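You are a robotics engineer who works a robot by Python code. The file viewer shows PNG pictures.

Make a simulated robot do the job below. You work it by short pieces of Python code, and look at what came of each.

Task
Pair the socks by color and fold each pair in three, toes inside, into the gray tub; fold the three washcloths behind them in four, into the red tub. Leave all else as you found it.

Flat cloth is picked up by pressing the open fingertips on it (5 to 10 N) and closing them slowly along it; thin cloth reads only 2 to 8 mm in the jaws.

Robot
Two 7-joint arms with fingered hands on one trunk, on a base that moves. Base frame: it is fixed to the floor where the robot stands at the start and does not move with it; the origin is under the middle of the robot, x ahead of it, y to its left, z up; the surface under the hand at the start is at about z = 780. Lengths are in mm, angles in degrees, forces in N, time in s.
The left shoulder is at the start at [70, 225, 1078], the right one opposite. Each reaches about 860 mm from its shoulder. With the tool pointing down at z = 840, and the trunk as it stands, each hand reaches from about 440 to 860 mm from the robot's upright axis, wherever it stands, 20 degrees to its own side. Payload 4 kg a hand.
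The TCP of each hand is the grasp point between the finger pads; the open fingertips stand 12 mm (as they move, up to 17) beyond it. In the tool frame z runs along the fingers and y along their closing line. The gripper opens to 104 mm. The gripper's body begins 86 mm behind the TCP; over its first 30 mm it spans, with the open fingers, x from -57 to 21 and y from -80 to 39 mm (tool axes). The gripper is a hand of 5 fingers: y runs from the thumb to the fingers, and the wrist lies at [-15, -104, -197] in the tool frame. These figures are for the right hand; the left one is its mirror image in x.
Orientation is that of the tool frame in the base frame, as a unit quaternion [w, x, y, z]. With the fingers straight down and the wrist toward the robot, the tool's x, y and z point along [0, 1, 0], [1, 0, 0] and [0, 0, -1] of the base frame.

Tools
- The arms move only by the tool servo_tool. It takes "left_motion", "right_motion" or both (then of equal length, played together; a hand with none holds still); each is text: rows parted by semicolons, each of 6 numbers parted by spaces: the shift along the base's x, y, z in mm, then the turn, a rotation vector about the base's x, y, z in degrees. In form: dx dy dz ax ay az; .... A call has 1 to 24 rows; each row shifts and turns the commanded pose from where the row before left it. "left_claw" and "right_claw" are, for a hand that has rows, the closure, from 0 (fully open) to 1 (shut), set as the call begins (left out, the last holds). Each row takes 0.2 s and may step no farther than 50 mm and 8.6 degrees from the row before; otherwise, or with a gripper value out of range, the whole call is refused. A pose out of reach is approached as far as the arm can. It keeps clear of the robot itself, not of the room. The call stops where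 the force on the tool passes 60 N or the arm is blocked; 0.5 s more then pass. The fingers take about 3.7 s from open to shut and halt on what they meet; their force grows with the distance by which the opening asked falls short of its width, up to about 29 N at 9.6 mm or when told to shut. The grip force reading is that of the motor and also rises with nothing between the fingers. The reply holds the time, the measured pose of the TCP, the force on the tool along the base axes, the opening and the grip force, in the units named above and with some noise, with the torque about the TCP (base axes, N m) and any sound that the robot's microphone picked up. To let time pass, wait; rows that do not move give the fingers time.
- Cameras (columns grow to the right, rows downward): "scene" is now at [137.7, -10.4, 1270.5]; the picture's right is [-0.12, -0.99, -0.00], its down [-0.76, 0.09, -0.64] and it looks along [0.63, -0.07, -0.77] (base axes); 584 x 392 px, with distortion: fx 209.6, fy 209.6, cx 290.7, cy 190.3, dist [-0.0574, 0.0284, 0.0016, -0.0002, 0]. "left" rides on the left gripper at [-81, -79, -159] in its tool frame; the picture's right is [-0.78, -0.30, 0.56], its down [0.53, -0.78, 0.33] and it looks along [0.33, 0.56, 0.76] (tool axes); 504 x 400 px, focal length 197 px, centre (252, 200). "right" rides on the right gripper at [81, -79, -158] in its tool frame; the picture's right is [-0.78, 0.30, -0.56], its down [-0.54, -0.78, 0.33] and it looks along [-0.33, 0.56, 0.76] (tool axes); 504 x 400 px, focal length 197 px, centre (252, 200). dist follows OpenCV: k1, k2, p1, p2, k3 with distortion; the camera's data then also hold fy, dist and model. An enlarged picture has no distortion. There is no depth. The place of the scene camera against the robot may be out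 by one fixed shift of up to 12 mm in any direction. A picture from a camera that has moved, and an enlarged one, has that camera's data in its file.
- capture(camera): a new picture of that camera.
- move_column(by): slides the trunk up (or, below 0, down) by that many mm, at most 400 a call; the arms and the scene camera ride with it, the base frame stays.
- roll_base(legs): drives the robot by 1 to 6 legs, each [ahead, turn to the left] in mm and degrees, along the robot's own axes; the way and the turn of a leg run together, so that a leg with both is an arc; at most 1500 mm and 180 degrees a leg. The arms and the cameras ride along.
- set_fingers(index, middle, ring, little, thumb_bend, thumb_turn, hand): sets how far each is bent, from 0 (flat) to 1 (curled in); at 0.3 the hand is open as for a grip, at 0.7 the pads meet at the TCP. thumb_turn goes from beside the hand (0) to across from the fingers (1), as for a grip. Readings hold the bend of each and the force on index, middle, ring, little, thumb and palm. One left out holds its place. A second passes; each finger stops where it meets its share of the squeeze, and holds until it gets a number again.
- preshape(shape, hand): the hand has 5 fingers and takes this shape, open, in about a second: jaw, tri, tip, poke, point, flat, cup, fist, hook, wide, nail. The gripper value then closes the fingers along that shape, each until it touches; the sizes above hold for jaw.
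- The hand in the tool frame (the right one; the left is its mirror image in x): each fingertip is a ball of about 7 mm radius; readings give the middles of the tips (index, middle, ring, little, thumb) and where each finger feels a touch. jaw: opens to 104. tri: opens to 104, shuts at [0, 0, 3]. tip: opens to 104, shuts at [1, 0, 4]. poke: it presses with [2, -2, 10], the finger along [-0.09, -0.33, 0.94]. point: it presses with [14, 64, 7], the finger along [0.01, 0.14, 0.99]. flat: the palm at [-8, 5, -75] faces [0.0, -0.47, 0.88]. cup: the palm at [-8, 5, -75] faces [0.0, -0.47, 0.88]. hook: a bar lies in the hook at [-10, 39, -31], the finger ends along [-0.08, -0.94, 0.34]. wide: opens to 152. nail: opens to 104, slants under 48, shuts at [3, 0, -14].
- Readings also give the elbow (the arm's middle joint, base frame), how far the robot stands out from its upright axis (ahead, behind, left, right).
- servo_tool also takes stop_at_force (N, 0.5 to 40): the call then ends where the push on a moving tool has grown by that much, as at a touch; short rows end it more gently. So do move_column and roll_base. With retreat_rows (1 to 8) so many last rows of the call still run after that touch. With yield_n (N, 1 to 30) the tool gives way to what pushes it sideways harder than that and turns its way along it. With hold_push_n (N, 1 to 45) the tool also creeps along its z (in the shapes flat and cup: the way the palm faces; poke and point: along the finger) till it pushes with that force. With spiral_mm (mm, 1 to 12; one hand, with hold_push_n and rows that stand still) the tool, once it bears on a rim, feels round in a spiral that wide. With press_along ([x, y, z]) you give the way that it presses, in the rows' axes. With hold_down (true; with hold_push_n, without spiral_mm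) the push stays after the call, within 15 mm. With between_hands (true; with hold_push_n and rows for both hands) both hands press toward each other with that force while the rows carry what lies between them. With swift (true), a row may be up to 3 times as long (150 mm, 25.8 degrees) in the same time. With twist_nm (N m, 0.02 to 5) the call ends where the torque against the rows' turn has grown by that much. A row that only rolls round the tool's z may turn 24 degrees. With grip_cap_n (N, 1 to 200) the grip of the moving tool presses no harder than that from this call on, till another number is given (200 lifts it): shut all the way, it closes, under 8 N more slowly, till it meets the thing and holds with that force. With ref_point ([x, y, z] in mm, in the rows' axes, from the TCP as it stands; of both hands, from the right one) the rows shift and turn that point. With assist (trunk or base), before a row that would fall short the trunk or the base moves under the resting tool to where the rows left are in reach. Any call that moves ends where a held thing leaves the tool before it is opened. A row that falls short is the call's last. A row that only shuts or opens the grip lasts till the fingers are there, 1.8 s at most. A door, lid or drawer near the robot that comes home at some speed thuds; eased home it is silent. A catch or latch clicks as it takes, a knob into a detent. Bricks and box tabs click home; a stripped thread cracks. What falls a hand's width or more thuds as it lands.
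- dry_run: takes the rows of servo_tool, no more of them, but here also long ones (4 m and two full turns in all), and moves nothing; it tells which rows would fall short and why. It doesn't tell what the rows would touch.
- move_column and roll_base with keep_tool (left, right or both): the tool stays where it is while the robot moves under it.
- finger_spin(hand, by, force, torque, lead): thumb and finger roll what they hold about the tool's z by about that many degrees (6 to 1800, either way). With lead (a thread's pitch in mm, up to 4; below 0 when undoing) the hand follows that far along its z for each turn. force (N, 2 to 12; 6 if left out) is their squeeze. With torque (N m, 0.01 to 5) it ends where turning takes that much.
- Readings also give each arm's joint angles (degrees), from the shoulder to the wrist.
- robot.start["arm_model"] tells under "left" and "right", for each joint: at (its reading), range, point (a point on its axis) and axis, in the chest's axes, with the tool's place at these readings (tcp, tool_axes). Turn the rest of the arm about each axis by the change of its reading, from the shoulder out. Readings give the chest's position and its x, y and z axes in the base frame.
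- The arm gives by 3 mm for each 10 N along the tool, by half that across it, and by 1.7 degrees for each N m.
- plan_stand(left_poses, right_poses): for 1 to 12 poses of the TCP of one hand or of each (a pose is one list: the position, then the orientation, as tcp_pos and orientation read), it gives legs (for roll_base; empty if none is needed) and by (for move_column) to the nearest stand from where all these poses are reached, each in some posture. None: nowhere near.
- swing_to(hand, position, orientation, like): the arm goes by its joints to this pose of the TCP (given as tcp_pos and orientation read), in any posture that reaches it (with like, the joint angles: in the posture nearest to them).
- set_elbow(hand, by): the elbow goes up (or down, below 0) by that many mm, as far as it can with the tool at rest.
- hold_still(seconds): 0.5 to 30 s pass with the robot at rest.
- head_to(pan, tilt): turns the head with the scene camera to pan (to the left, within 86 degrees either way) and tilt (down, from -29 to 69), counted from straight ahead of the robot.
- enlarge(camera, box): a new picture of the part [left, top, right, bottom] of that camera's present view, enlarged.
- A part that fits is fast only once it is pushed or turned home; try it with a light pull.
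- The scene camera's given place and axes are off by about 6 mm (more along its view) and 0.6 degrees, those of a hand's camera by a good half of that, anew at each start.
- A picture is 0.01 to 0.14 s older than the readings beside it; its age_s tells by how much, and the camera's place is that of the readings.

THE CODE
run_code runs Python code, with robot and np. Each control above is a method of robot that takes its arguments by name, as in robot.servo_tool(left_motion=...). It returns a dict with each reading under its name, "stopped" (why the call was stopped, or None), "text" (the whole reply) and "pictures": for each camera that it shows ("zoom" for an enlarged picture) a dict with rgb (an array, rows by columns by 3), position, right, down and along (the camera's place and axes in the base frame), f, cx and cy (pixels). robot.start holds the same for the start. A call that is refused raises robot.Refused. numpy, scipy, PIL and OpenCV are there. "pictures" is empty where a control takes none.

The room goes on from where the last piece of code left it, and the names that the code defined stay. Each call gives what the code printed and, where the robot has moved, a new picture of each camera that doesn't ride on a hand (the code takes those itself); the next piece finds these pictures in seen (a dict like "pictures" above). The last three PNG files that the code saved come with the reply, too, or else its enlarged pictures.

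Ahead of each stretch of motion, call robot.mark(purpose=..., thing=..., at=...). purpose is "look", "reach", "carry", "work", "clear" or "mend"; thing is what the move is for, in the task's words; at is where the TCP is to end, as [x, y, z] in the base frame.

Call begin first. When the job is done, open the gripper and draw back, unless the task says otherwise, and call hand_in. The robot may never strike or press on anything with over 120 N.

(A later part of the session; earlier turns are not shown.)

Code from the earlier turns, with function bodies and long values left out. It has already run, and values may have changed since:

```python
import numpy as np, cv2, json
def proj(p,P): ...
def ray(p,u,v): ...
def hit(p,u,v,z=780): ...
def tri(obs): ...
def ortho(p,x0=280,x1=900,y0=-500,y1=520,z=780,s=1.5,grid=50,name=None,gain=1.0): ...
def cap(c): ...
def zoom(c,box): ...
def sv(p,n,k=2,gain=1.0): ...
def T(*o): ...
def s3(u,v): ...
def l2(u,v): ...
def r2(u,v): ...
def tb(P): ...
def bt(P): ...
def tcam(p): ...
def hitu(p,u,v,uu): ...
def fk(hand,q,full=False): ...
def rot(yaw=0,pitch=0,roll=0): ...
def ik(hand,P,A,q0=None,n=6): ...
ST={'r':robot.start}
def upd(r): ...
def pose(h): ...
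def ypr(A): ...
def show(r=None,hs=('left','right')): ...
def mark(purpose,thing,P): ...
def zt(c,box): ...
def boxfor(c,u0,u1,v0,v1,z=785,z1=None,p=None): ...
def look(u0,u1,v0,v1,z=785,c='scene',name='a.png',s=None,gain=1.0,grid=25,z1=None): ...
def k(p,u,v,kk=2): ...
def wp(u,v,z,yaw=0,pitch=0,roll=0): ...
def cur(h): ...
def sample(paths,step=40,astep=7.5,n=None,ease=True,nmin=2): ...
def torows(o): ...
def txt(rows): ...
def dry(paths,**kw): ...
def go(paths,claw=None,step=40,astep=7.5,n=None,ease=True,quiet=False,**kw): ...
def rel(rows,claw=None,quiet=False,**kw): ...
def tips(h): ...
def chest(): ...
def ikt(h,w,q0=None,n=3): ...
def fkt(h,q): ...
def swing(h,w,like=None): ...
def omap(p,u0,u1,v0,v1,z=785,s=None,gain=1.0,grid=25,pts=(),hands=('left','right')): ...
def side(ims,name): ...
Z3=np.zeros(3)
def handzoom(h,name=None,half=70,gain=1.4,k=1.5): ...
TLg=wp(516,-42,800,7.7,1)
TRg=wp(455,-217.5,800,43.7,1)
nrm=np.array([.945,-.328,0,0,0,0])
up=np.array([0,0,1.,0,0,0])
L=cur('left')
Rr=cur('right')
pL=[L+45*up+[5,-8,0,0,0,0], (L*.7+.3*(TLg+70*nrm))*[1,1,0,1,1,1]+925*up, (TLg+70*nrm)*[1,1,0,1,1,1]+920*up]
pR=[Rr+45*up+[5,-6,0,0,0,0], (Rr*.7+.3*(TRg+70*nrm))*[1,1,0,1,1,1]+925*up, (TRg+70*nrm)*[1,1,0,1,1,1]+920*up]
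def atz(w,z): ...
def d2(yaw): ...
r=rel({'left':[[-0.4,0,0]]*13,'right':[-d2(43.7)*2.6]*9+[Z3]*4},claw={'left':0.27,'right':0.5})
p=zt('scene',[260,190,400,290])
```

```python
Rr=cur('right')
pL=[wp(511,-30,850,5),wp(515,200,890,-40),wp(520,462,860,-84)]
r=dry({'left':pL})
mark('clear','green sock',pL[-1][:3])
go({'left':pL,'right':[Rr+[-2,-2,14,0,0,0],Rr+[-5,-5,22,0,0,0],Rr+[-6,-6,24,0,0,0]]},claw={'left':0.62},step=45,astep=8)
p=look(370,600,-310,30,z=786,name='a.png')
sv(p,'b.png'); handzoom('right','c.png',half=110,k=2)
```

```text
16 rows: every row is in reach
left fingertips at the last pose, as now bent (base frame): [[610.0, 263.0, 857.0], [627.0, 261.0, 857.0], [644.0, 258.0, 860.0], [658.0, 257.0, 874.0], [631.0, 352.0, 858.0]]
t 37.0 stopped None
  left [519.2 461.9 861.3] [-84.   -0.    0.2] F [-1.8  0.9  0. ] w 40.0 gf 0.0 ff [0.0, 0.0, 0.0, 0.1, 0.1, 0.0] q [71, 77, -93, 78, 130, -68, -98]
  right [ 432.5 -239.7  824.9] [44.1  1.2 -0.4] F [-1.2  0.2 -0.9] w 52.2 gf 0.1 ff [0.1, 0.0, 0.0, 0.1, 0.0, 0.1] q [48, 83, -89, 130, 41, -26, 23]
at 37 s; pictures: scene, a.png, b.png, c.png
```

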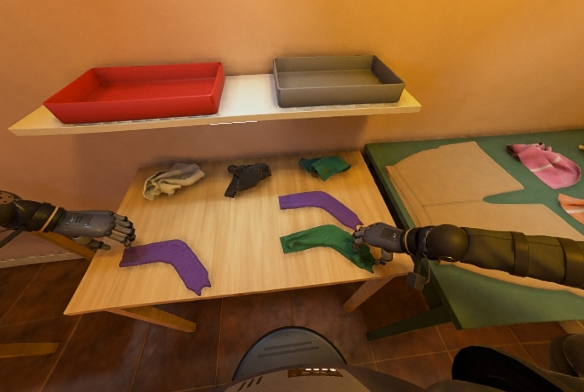

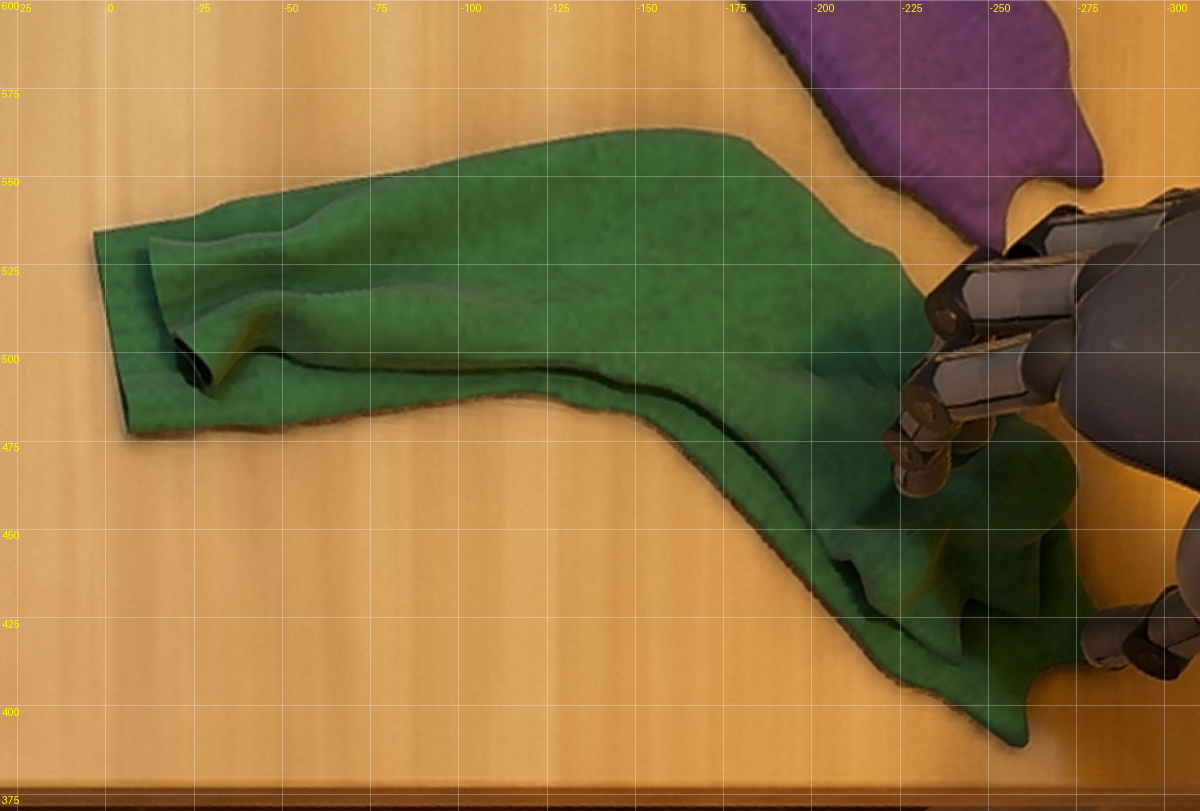

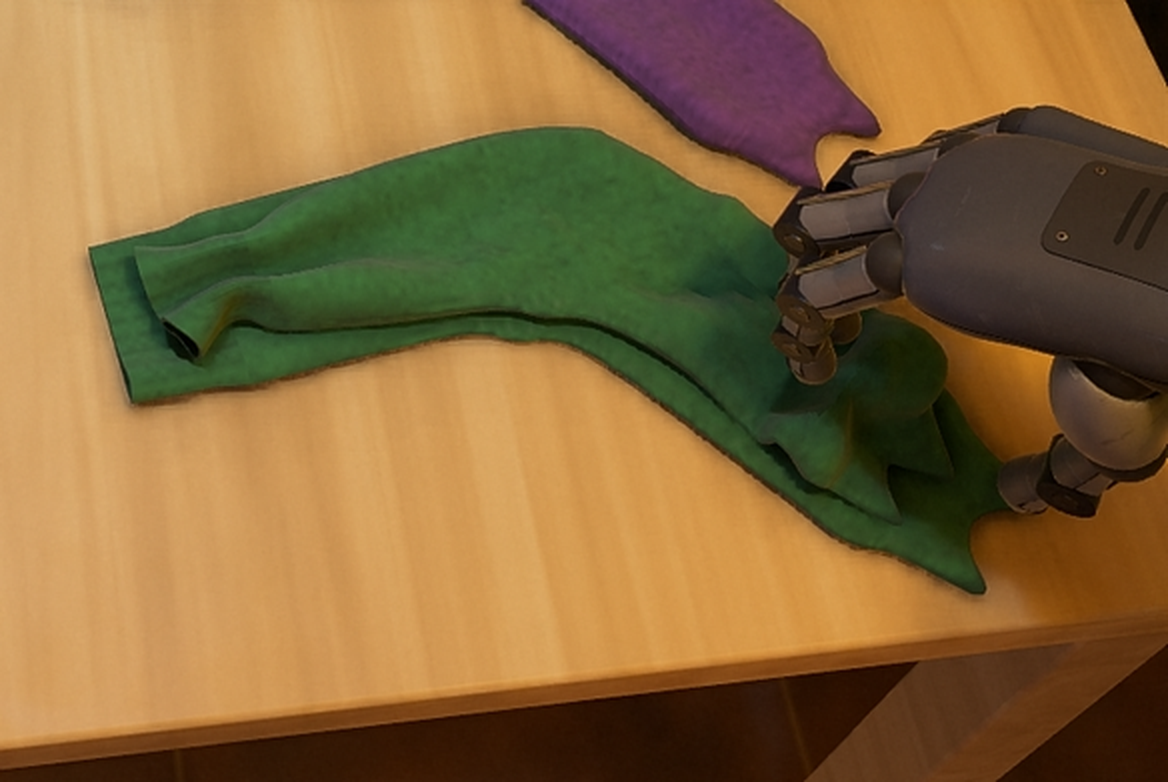

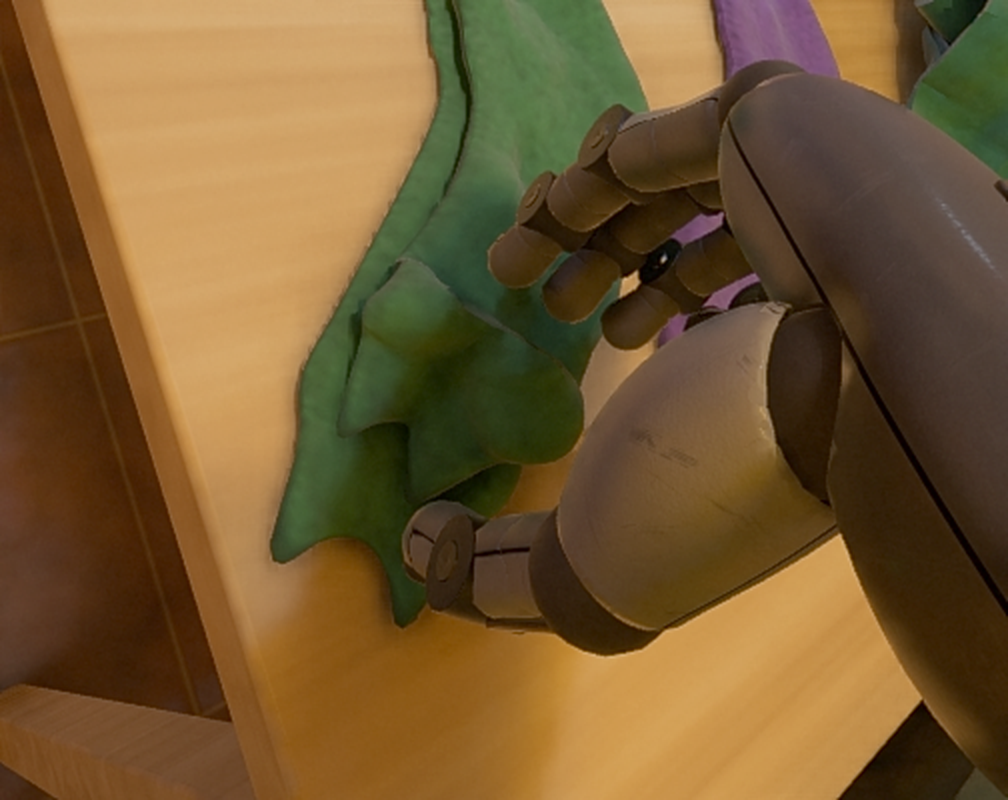

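```python
mark('work','green socks',[444,-226,796])
go({'right':[wp(450,-220,815,44,1),wp(452,-218,798,44,1)]},claw={'right':0.62},step=12)
r=rel({'right':[Z3]*3},hold_push_n=4)
r=rel({'right':[-d2(44)*2.8]*4+[Z3]*2},claw={'right':0.39},hold_push_n=4)
handzoom('right','c.png',half=110,k=2)
p=look(370,600,-310,30,z=786,name='a.png')
```

```text
t 38.2 stopped None
  right [ 452.1 -217.5  798. ] [44.1  0.9  0.1] F [-0.3 -0.6  0.8] w 39.0 gf 0.1 ff [0.1, 0.1, 0.0, 0.1, 0.0, 0.0] q [46, 76, -88, 125, 37, -28, 27]
t 39.1 stopped None
  right [ 452.4 -217.3  795.3] [44.1  0.9  0. ] F [-1.2 -1.   1.9] w 39.0 gf 0.1 ff [0.1, 0.1, 0.0, 0.0, 0.0, 0.0] q [46, 75, -88, 125, 36, -28, 27]
t 40.8 stopped None
  right [ 444.1 -223.9  793.7] [44.3  1.3  0.1] F [0.2 0.5 6.1] w 42.9 gf 2.2 ff [0.0, 0.0, 0.0, 0.0, 0.0, 0.0] q [44, 77, -88, 125, 35, -26, 28]
at 41 s; pictures: scene, c.png, a.png
```

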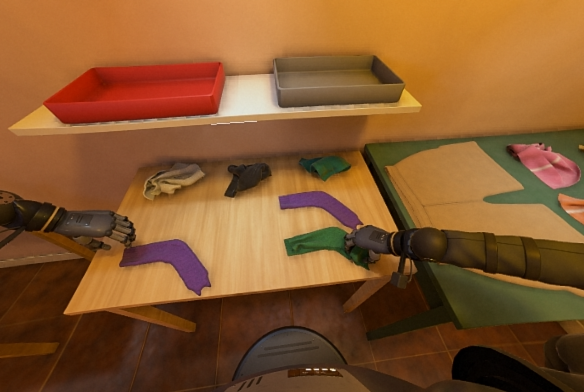

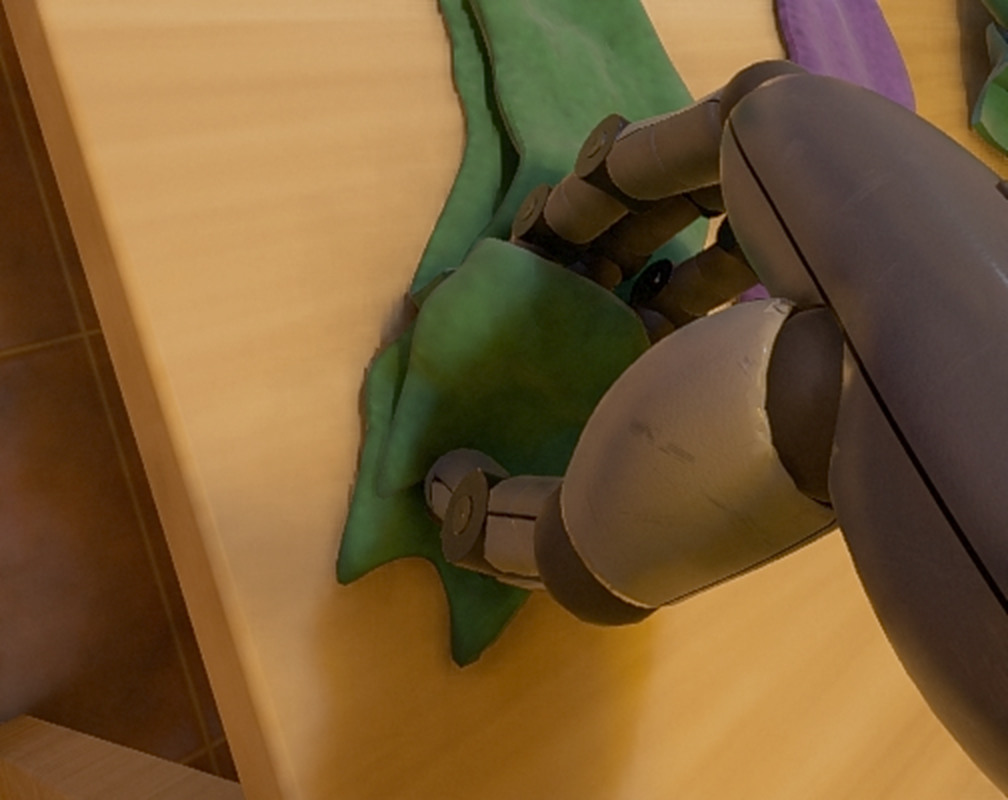

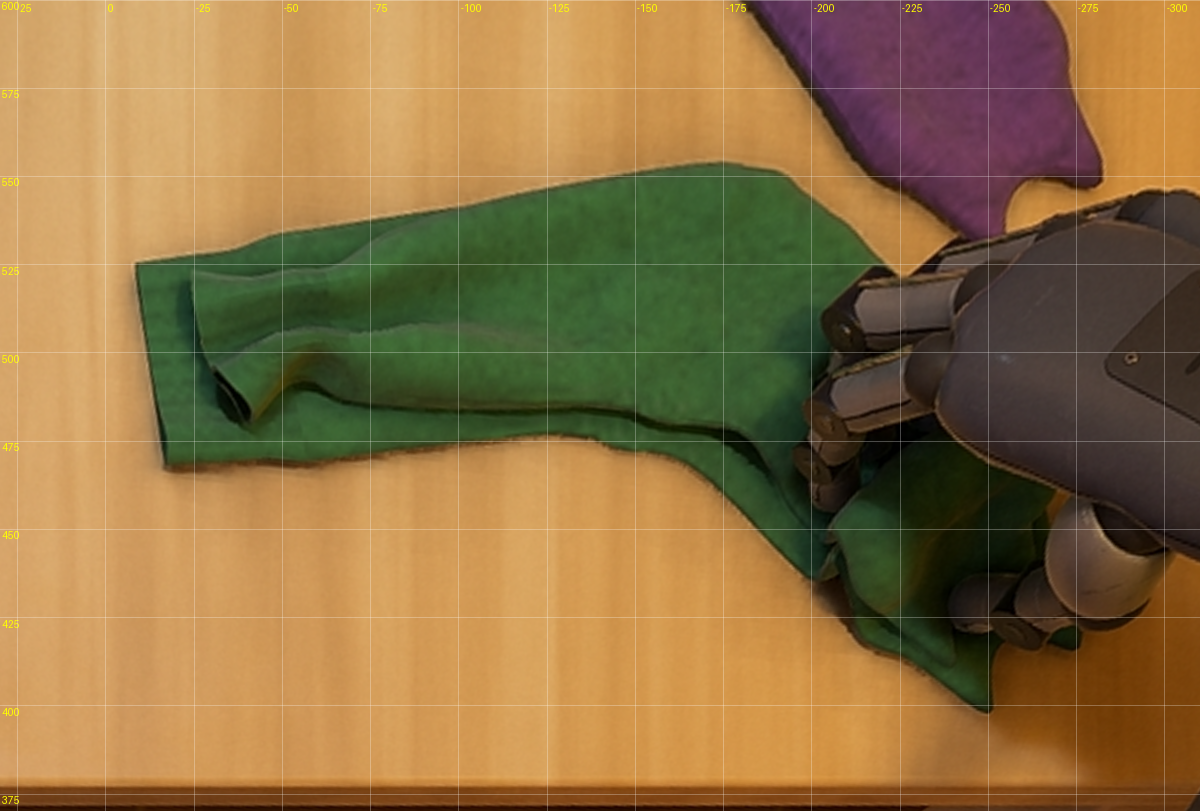

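```python
print(ST['r']['text'])
r=robot.capture(camera='left'); print(r.keys())
p=zt('left',boxfor('left',380,560,-300,-120,780,830)); sv(p,'a.png',gain=1.3)
p=zt('scene',boxfor('scene',380,500,-300,-170,780,830)); sv(p,'b.png',gain=1.3)
```

```text
clock: 40.8
left_tcp_pos: [623.2, 307.0, 860.8]
left_orientation: [-0.002, 0.997, -0.081, 0.002]
left_ft_force: [-1.6, 1.3, 0.2]
left_mean force: [-1.51, 1.31, 0.22]
left_wrist_torque: [-0.22, -0.16, 0.15]
left_grip_width: 40.0
left_grip_force: 0.1
left_shape: jaw
left_bend: [0.55, 0.55, 0.55, 0.55, 0.54, 1.0]
left_finger forces: [0.0, 0.1, 0.0, 0.0, 0.0, 0.0]
left_fingertips: [[-5.8, 26.8, 4.0], [11.1, 27.3, 4.1], [27.8, 26.8, 0.7], [43.6, 29.1, -11.2], [0.5, -27.5, 3.7]]
left_joint angles: [70.9, 76.7, -93.4, 78.5, 130.0, -67.5, -98.2]
left_elbow: [374.0, 471.0, 1177.0]
right_tcp_pos: [368.4, -334.1, 793.7]
right_orientation: [0.005, 0.509, 0.861, 0.01]
right_ft_force: [0.3, 0.4, 6.1]
right_mean force: [0.19, 0.17, 5.73]
right_wrist_torque: [-0.1, -0.03, 0.07]
right_grip_width: 42.9
right_grip_force: 2.2
right_shape: jaw
right_bend: [0.52, 0.5, 0.54, 0.54, 0.58, 1.0]
right_finger forces: [0.0, 0.0, 0.0, 0.0, 0.0, 0.0]
right_fingertips: [[5.4, 29.4, 4.0], [-10.7, 33.0, 4.3], [-27.3, 28.0, -0.1], [-41.9, 29.8, -11.7], [-0.1, -21.7, 2.3]]
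right_joint angles: [44.1, 77.0, -88.4, 125.1, 35.0, -26.1, 27.6]
right_elbow: [70.0, -569.0, 1142.0]
right joints allow a turn about the tool's z of: [100.0, 0.0]
trunk travel left (down, up): [-702.0, 238.0]
robot x, y, heading: [79.1, -11.3, -15.1]
stands out: [510.0, 270.0, 610.0, 610.0]
chest position: [79.3, -9.9, 1209.2]
chest axes: [[0.9657, -0.2597, 0.0002], [0.2597, 0.9657, -0.0003], [-0.0001, 0.0004, 1.0]]
head pan, tilt: [-6.7, 50.3]
dict_keys(['stopped', 'text', 'taken', 'pictures'])
at 41 s; pictures: a.png, b.png
```

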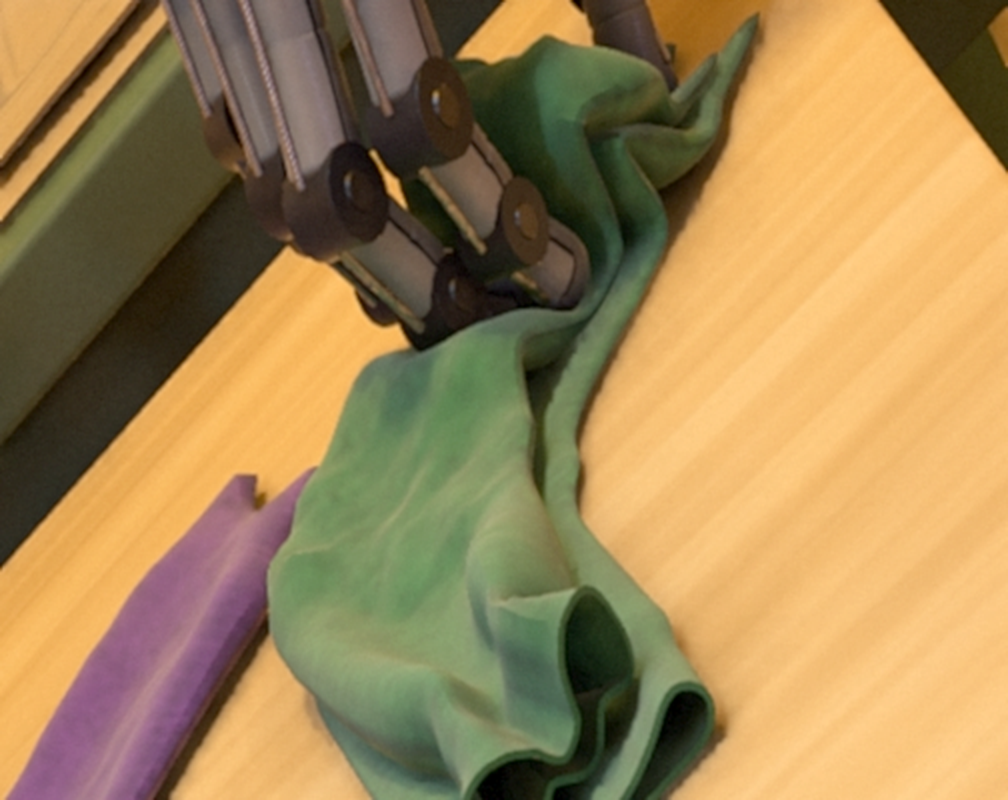

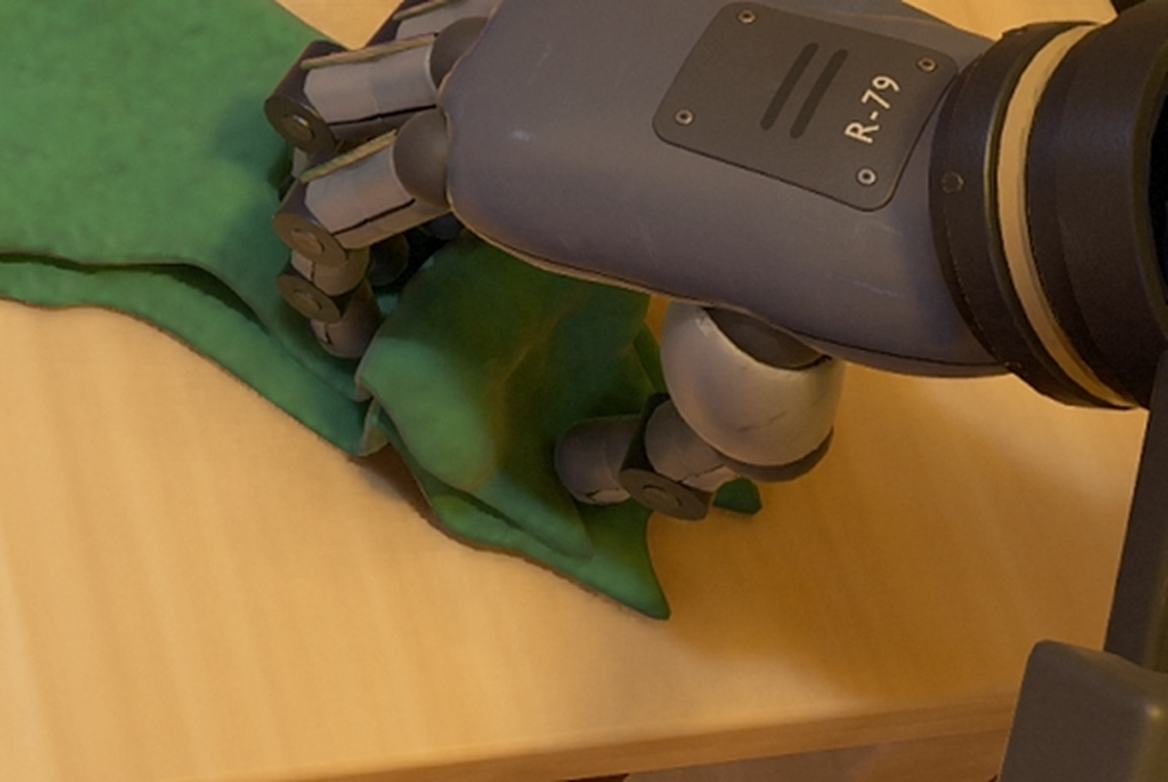

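```python
P,A=pose('right'); th=tips('right')[4]-P
axp=np.cross(d2(44),[0,0,1.])   # turning about this raises the fingers
rows=[np.r_[0,0,2.0,axp*4],np.r_[0,0,0.8,axp*4]]+[np.r_[-d2(44)*4,0,0,0]]*3+[np.zeros(6)]
mark('work','green socks',P-12*d2(44))
r=rel({'right':rows},ref_point=bt(th).round(1).tolist())
print(r['right_fingertips'])
p=zt('left',boxfor('left',380,560,-300,-120,780,830)); sv(p,'a.png',gain=1.3)
p=zt('scene',boxfor('scene',380,500,-300,-170,780,830)); sv(p,'b.png',gain=1.3)
handzoom('right','c.png',half=110,k=2)
```

```text
t 42.6 stopped None
  right [ 434.5 -233.6  797.5] [43.9  8.9  0.3] F [-1.2 -0.5 -0.1] w 39.0 gf 0.7 ff [0.0, 0.1, 0.0, 0.0, 0.1, 0.1] q [34, 82, -83, 125, 17, -14, 42]
[[6.5, 27.2, 4.2], [-10.9, 31.7, 3.5], [-27.4, 24.4, -0.3], [-43.4, 26.0, -11.8], [-0.7, -24.4, 3.6]]
at 43 s; pictures: scene, a.png, b.png, c.png
```

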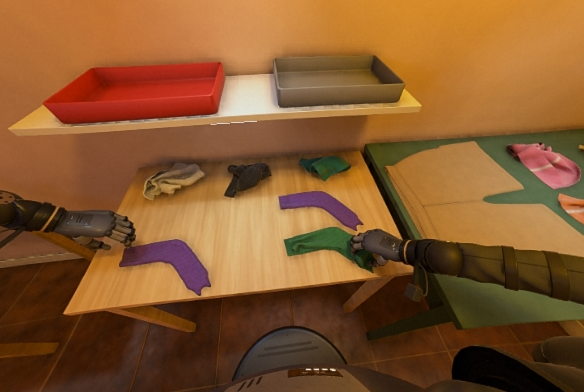

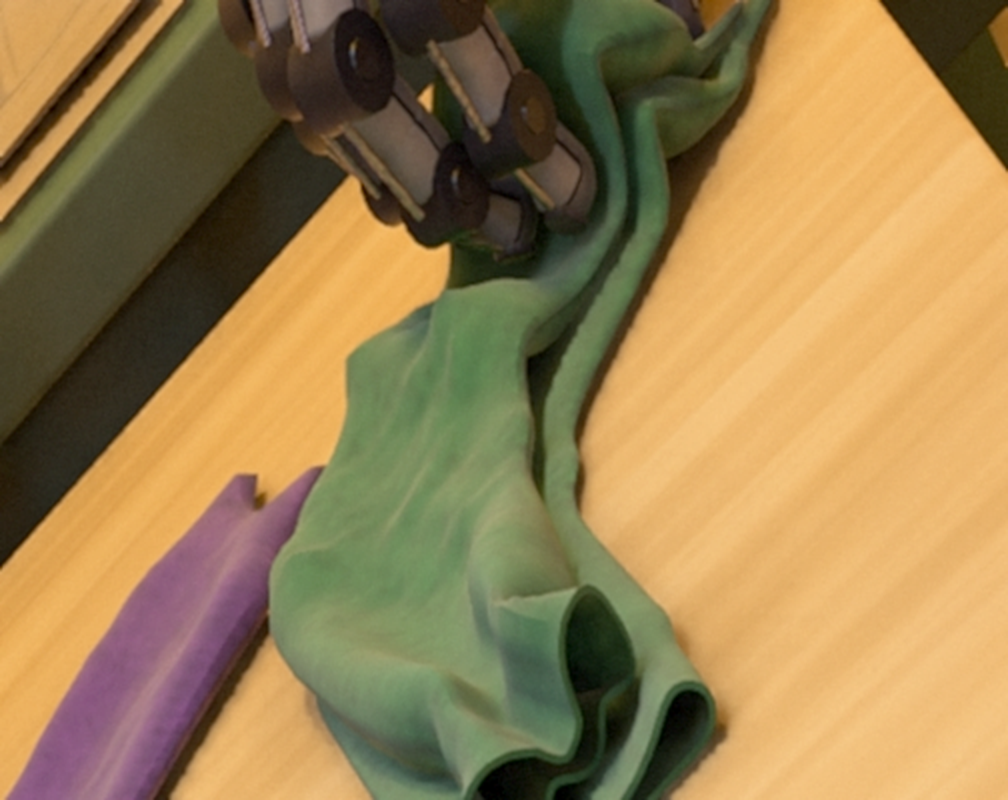

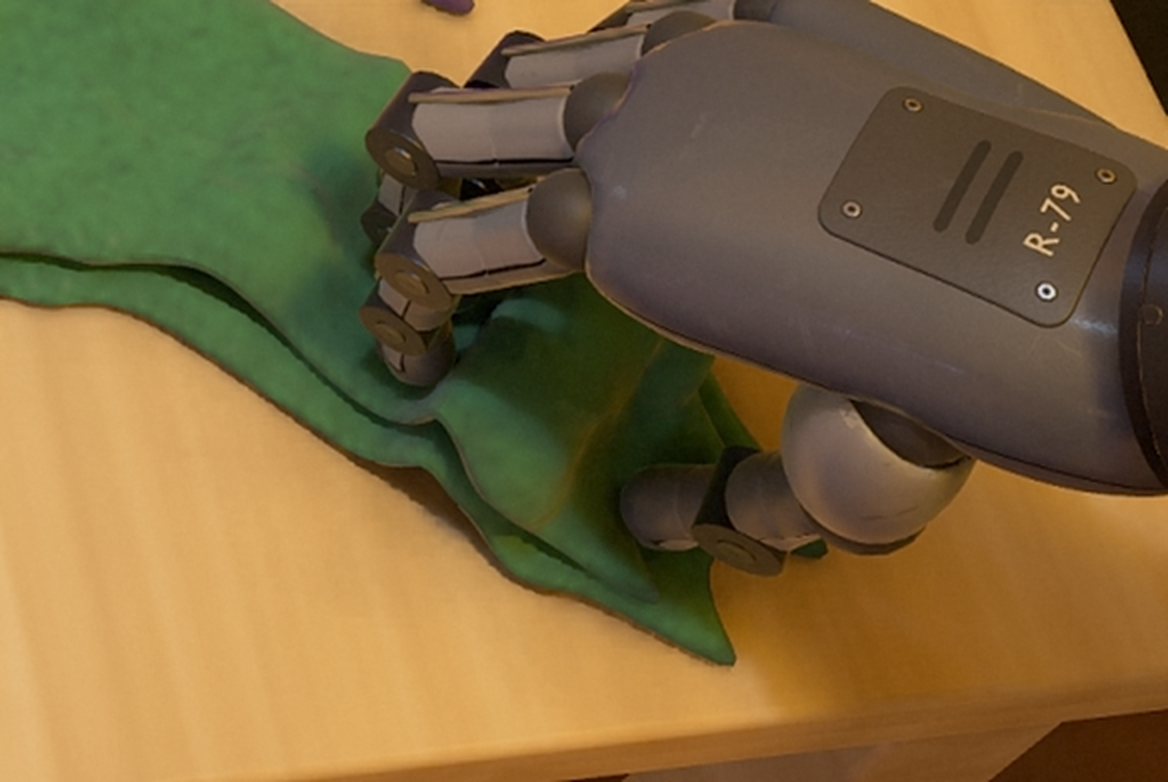

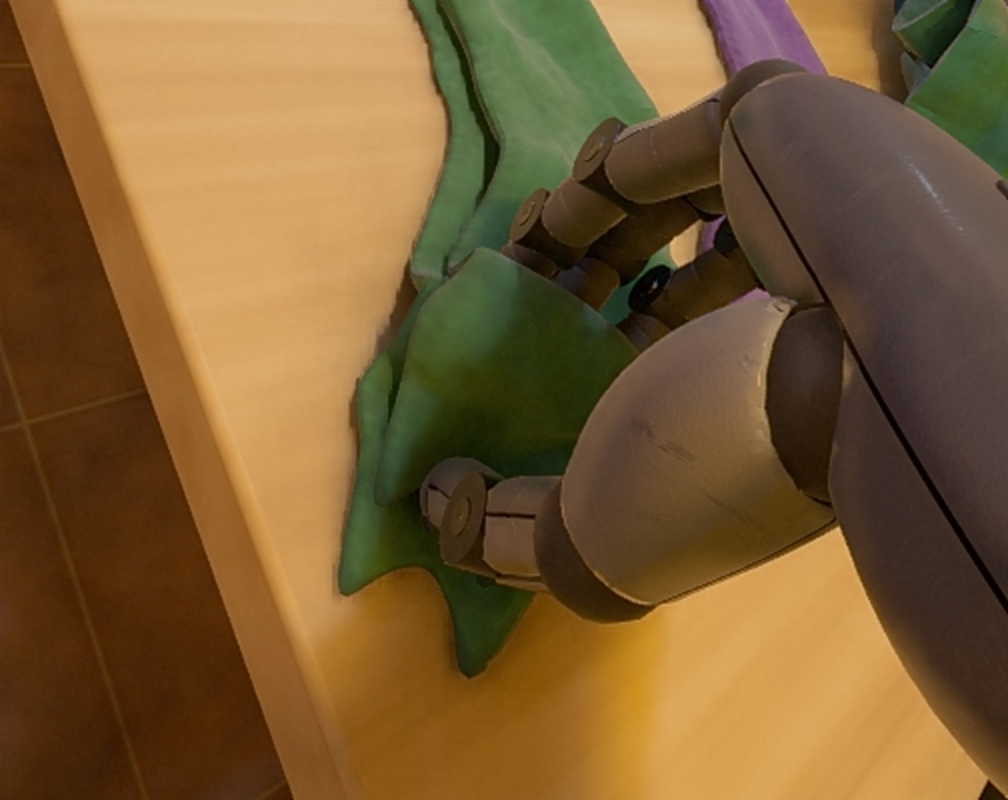

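```python
pR=[wp(436,-236,825,35,4,0),wp(428,-247,835,-46,0,15),wp(428,-247,797,-46,0,22),wp(445,-228,860,-42,0,0),wp(480,-180,880,-34,0,-25),wp(505,-140,830,-26,0,-50)]
r=dry({'right':pR})
for w in pR[2:]:
    q,e,m=ikt('right',w,ST['r']['right_joint angles'],2); print(q.round(),round(e,1),round(m))
for w in [wp(500,-35,797,6,0,-35),wp(480,-185,825,-20,0,30)]:
    q,e,m=ikt('right',w,ST['r']['right_joint angles'],2); print(q.round(),round(e,1),round(m))
for w in [wp(500,-35,797,6,0,-20),wp(480,-185,825,-20,0,50)]:
    q,e,m=ikt('left',w,ST['r']['left_joint angles'],2); print('L',q.round(),round(e,1),round(m))
```

```text
29 rows: every row is in reach
right fingertips at the last pose, as now bent (base frame): [[470.0, -287.0, 823.0], [466.0, -298.0, 836.0], [456.0, -299.0, 851.0], [457.0, -301.0, 871.0], [429.0, -255.0, 828.0]]
[-23.  50. -26. 136. -13. -75. 109.] 0.0 8
[  69.   55. -106.  139.   28. -104.  132.] 0.0 5
[  98.   22. -128.  121.   67.  -98.  129.] 0.0 17
[   8.  -15.  -29.   92.  -72. -107.   17.] 0.0 8
[  3.  -6. -47. 103. -50. -94.  18.] 0.0 17
[-11.  56. -28. 132.   6. -52.  92.] 0.0 12
L [ 26.  19. -69. 112.  -2. -78.  87.] 0.0 32
L [  36.  -23.  -90.   71.  -20. -106.   40.] 43.0 0
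at 43 s; pictures: scene
```

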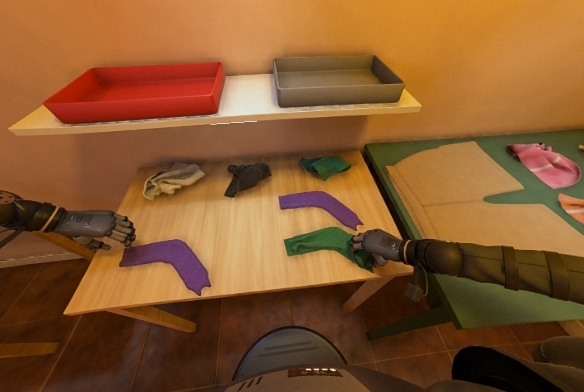

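```python
mark('reach','green socks',[425,-247,795])
go({'right':[wp(433,-235,812,44,6),wp(425,-246,815,44,3)]},step=12)
r=rel({'right':[Z3]},claw={'right':0.67})
print(r['right_fingertips'])
pr=zt('right',[180,150,340,330]); ps=look(370,520,-310,-160,z=786,name=None)
side([omap(pr,370,520,-310,-160,786,gain=1.4,hands=['right']),omap(ps,370,520,-310,-160,786,gain=1.4,hands=['right'])],'a.png')
p=zt('left',boxfor('left',380,560,-300,-120,780,830)); sv(p,'b.png',gain=1.3)
```

```text
t 43.8 stopped None
  right [ 424.9 -246.3  815.1] [43.9  3.2 -0.1] F [ 1.1 -0.7 -1.7] w 62.4 gf 0.1 ff [0.1, 0.0, 0.1, 0.0, 0.0, 0.1] q [41, 85, -87, 129, 35, -21, 26]
t 45.0 stopped None
  right [ 424.8 -246.2  814.9] [43.9  3.2 -0.1] F [ 0.8 -0.9 -1.5] w 34.6 gf 0.1 ff [0.1, 0.0, 0.0, 0.0, 0.0, 0.0] q [41, 85, -87, 129, 35, -21, 26]
[[6.2, 23.1, 4.5], [-10.1, 24.4, 3.6], [-27.0, 24.5, 0.1], [-42.7, 26.7, -11.8], [-0.4, -24.9, 3.1]]
at 45 s; pictures: scene, a.png, b.png
```

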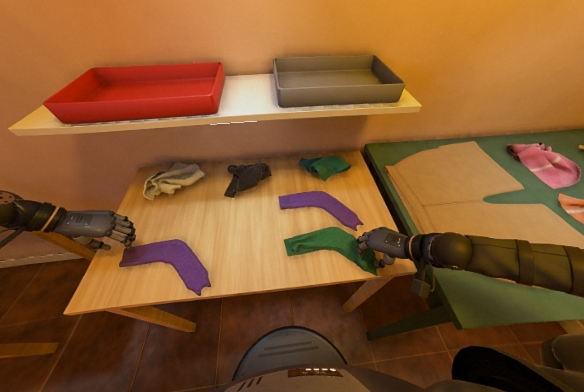

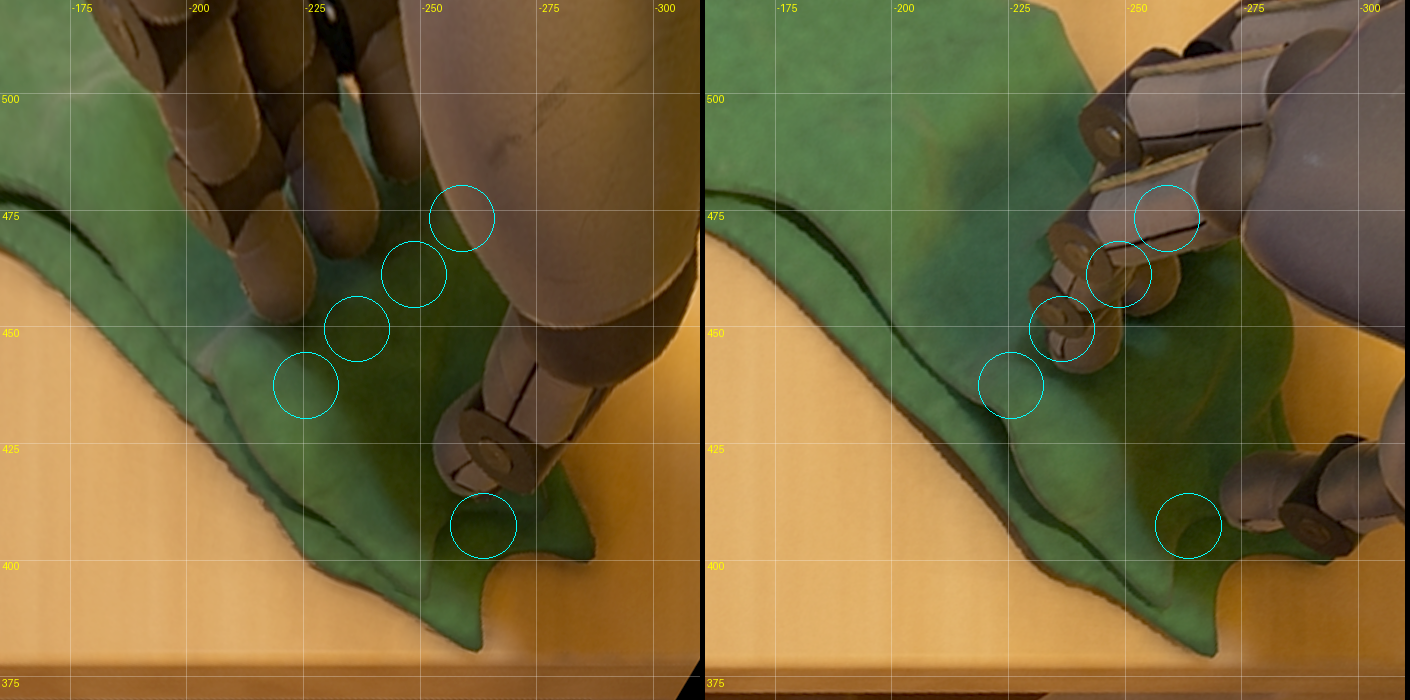

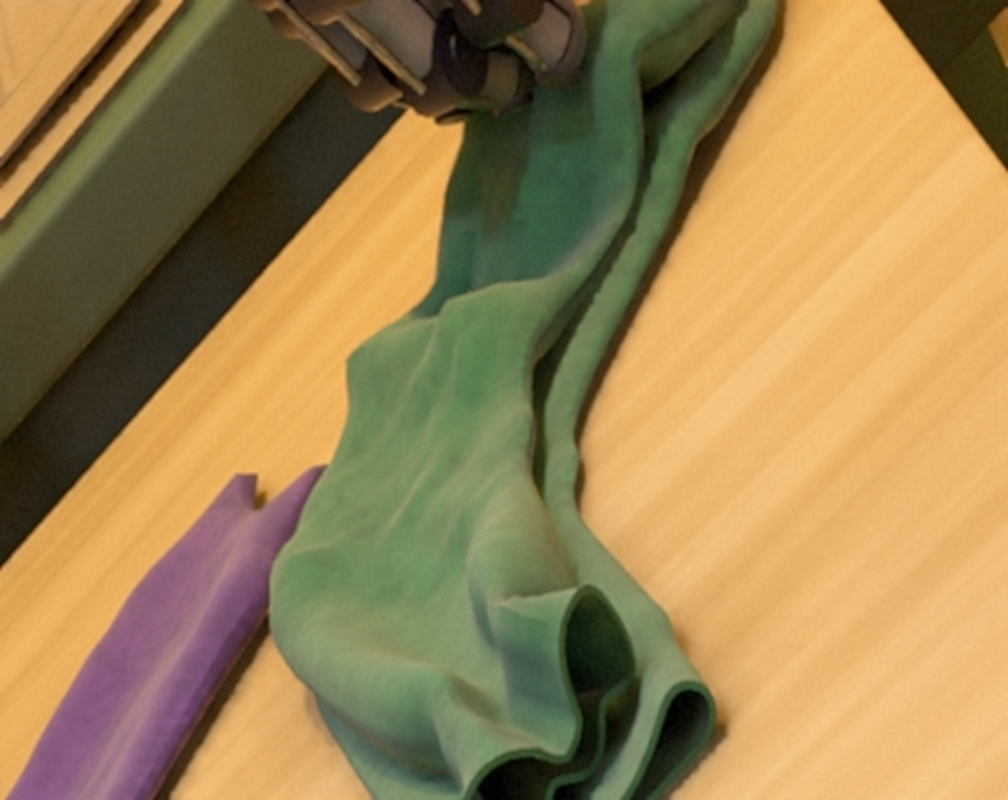

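```python
def pinch(h,yaw,shift,force=6,width=None,side_=1):
    """press the fingertips on, then shut; the TCP slides by `shift` along yaw so that one side stands still"""
    r=rel({h:[Z3]*3},hold_push_n=force,quiet=True)
    w=r[h+'_grip_width']; n=int(np.ceil(w/28/0.2)); 
    rows=[d2(yaw)*shift/n]*n+[Z3]*3
    r=rel({h:rows},claw={h:1},hold_push_n=force); print(r[h+'_fingertips']); return r
mark('reach','green socks',[420,-248,795])
go({'right':[wp(420.5,-248,796.5,44,2)]},claw={'right':0.75},step=8)
pinch('right',44,12)
p=zt('left',boxfor('left',370,520,-320,-160,780,840)); sv(p,'b.png',gain=1.3)
handzoom('right','c.png',half=90,k=2)
B=np.array([469,-204,0.])
P0=cur('right')
def fw(P,z,yaw,pitch): return wp(P[0],P[1],z,yaw,pitch)
fold1=[fw(P0[:3]+13*d2(44),826,46,-10),fw(B,838,52,-28),fw(B+26*d2(62),831,60,-44),fw(B+38*d2(65),820,63,-50)]
r=dry({'right':fold1})
```

```text
t 46.1 stopped None
  right [ 421.3 -248.2  796.4] [44.4  2.1 -0.4] F [ 0.2 -1.3  0.9] w 25.0 gf 0.0 ff [0.1, 0.0, 0.1, 0.0, 0.0, 0.0] q [40, 83, -87, 127, 32, -21, 28]
t 49.5 stopped None
  right [ 429.3 -239.9  794.9] [44.4  1.9 -0.1] F [-0.6 -0.1  4.6] w 0.0 gf 29.2 ff [0.1, 0.1, 0.1, 0.0, 0.0, 0.1] q [40, 81, -87, 126, 34, -23, 27]
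[[6.5, 4.9, 5.3], [-14.1, 5.6, 3.8], [-28.2, 0.4, -0.2], [-42.9, 2.1, -12.4], [-1.1, -1.3, 2.9]]
9 rows: every row is in reach
right fingertips at the last pose, as now bent (base frame): [[417.0, -290.0, 812.0], [433.0, -302.0, 812.0], [443.0, -312.0, 818.0], [461.0, -314.0, 825.0], [422.0, -296.0, 816.0]]
at 50 s; pictures: scene, b.png, c.png
```

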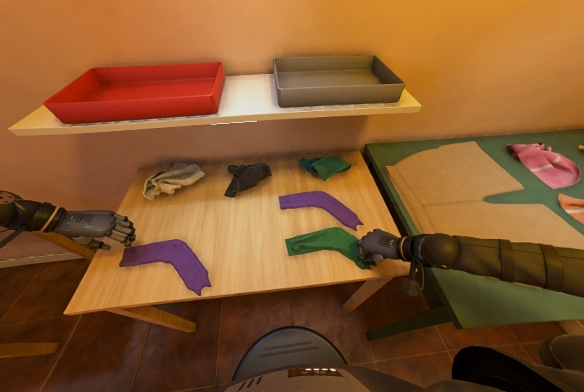

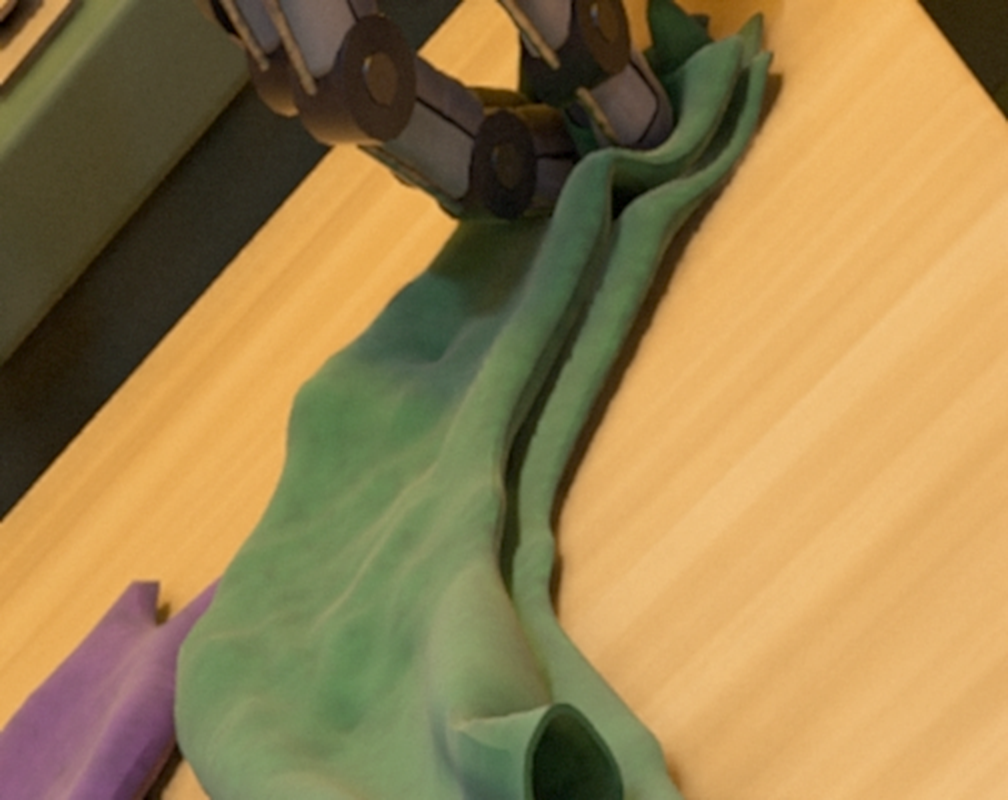

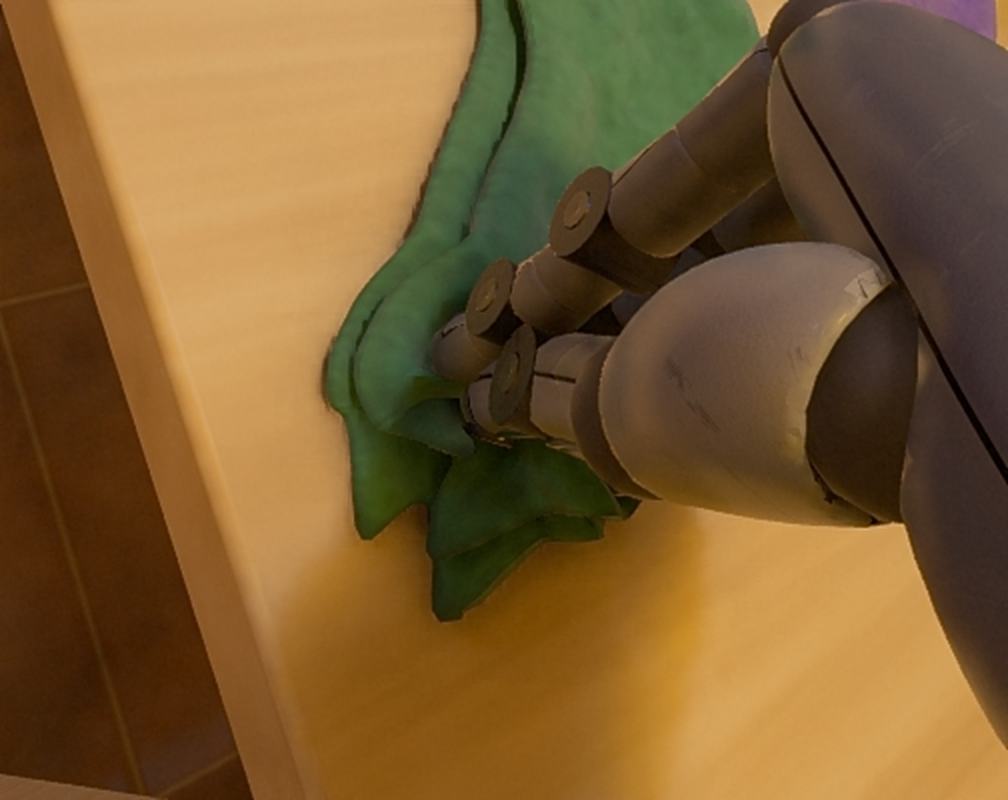

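```python
mark('work','green socks',fold1[-1][:3])
go({'right':fold1[:2]},step=16,astep=6)
p=zt('left',boxfor('left',370,540,-300,-140,780,860)); sv(p,'b.png',gain=1.3)
handzoom('right','c.png',half=110,k=2)
p=zt('scene',boxfor('scene',380,560,-300,-100,780,850)); sv(p,'a.png',gain=1.3)
```

```text
t 52.1 stopped None
  right [ 469.5 -204.1  836.5] [ 51.8 -28.2  -0.5] F [-0.3 -0.6  1. ] w 0.0 gf 29.5 ff [0.1, 0.1, 0.0, 0.1, 0.0, 0.2] q [61, 57, -85, 118, 65, -72, 12]
at 53 s; pictures: scene, b.png, c.png, a.png
```

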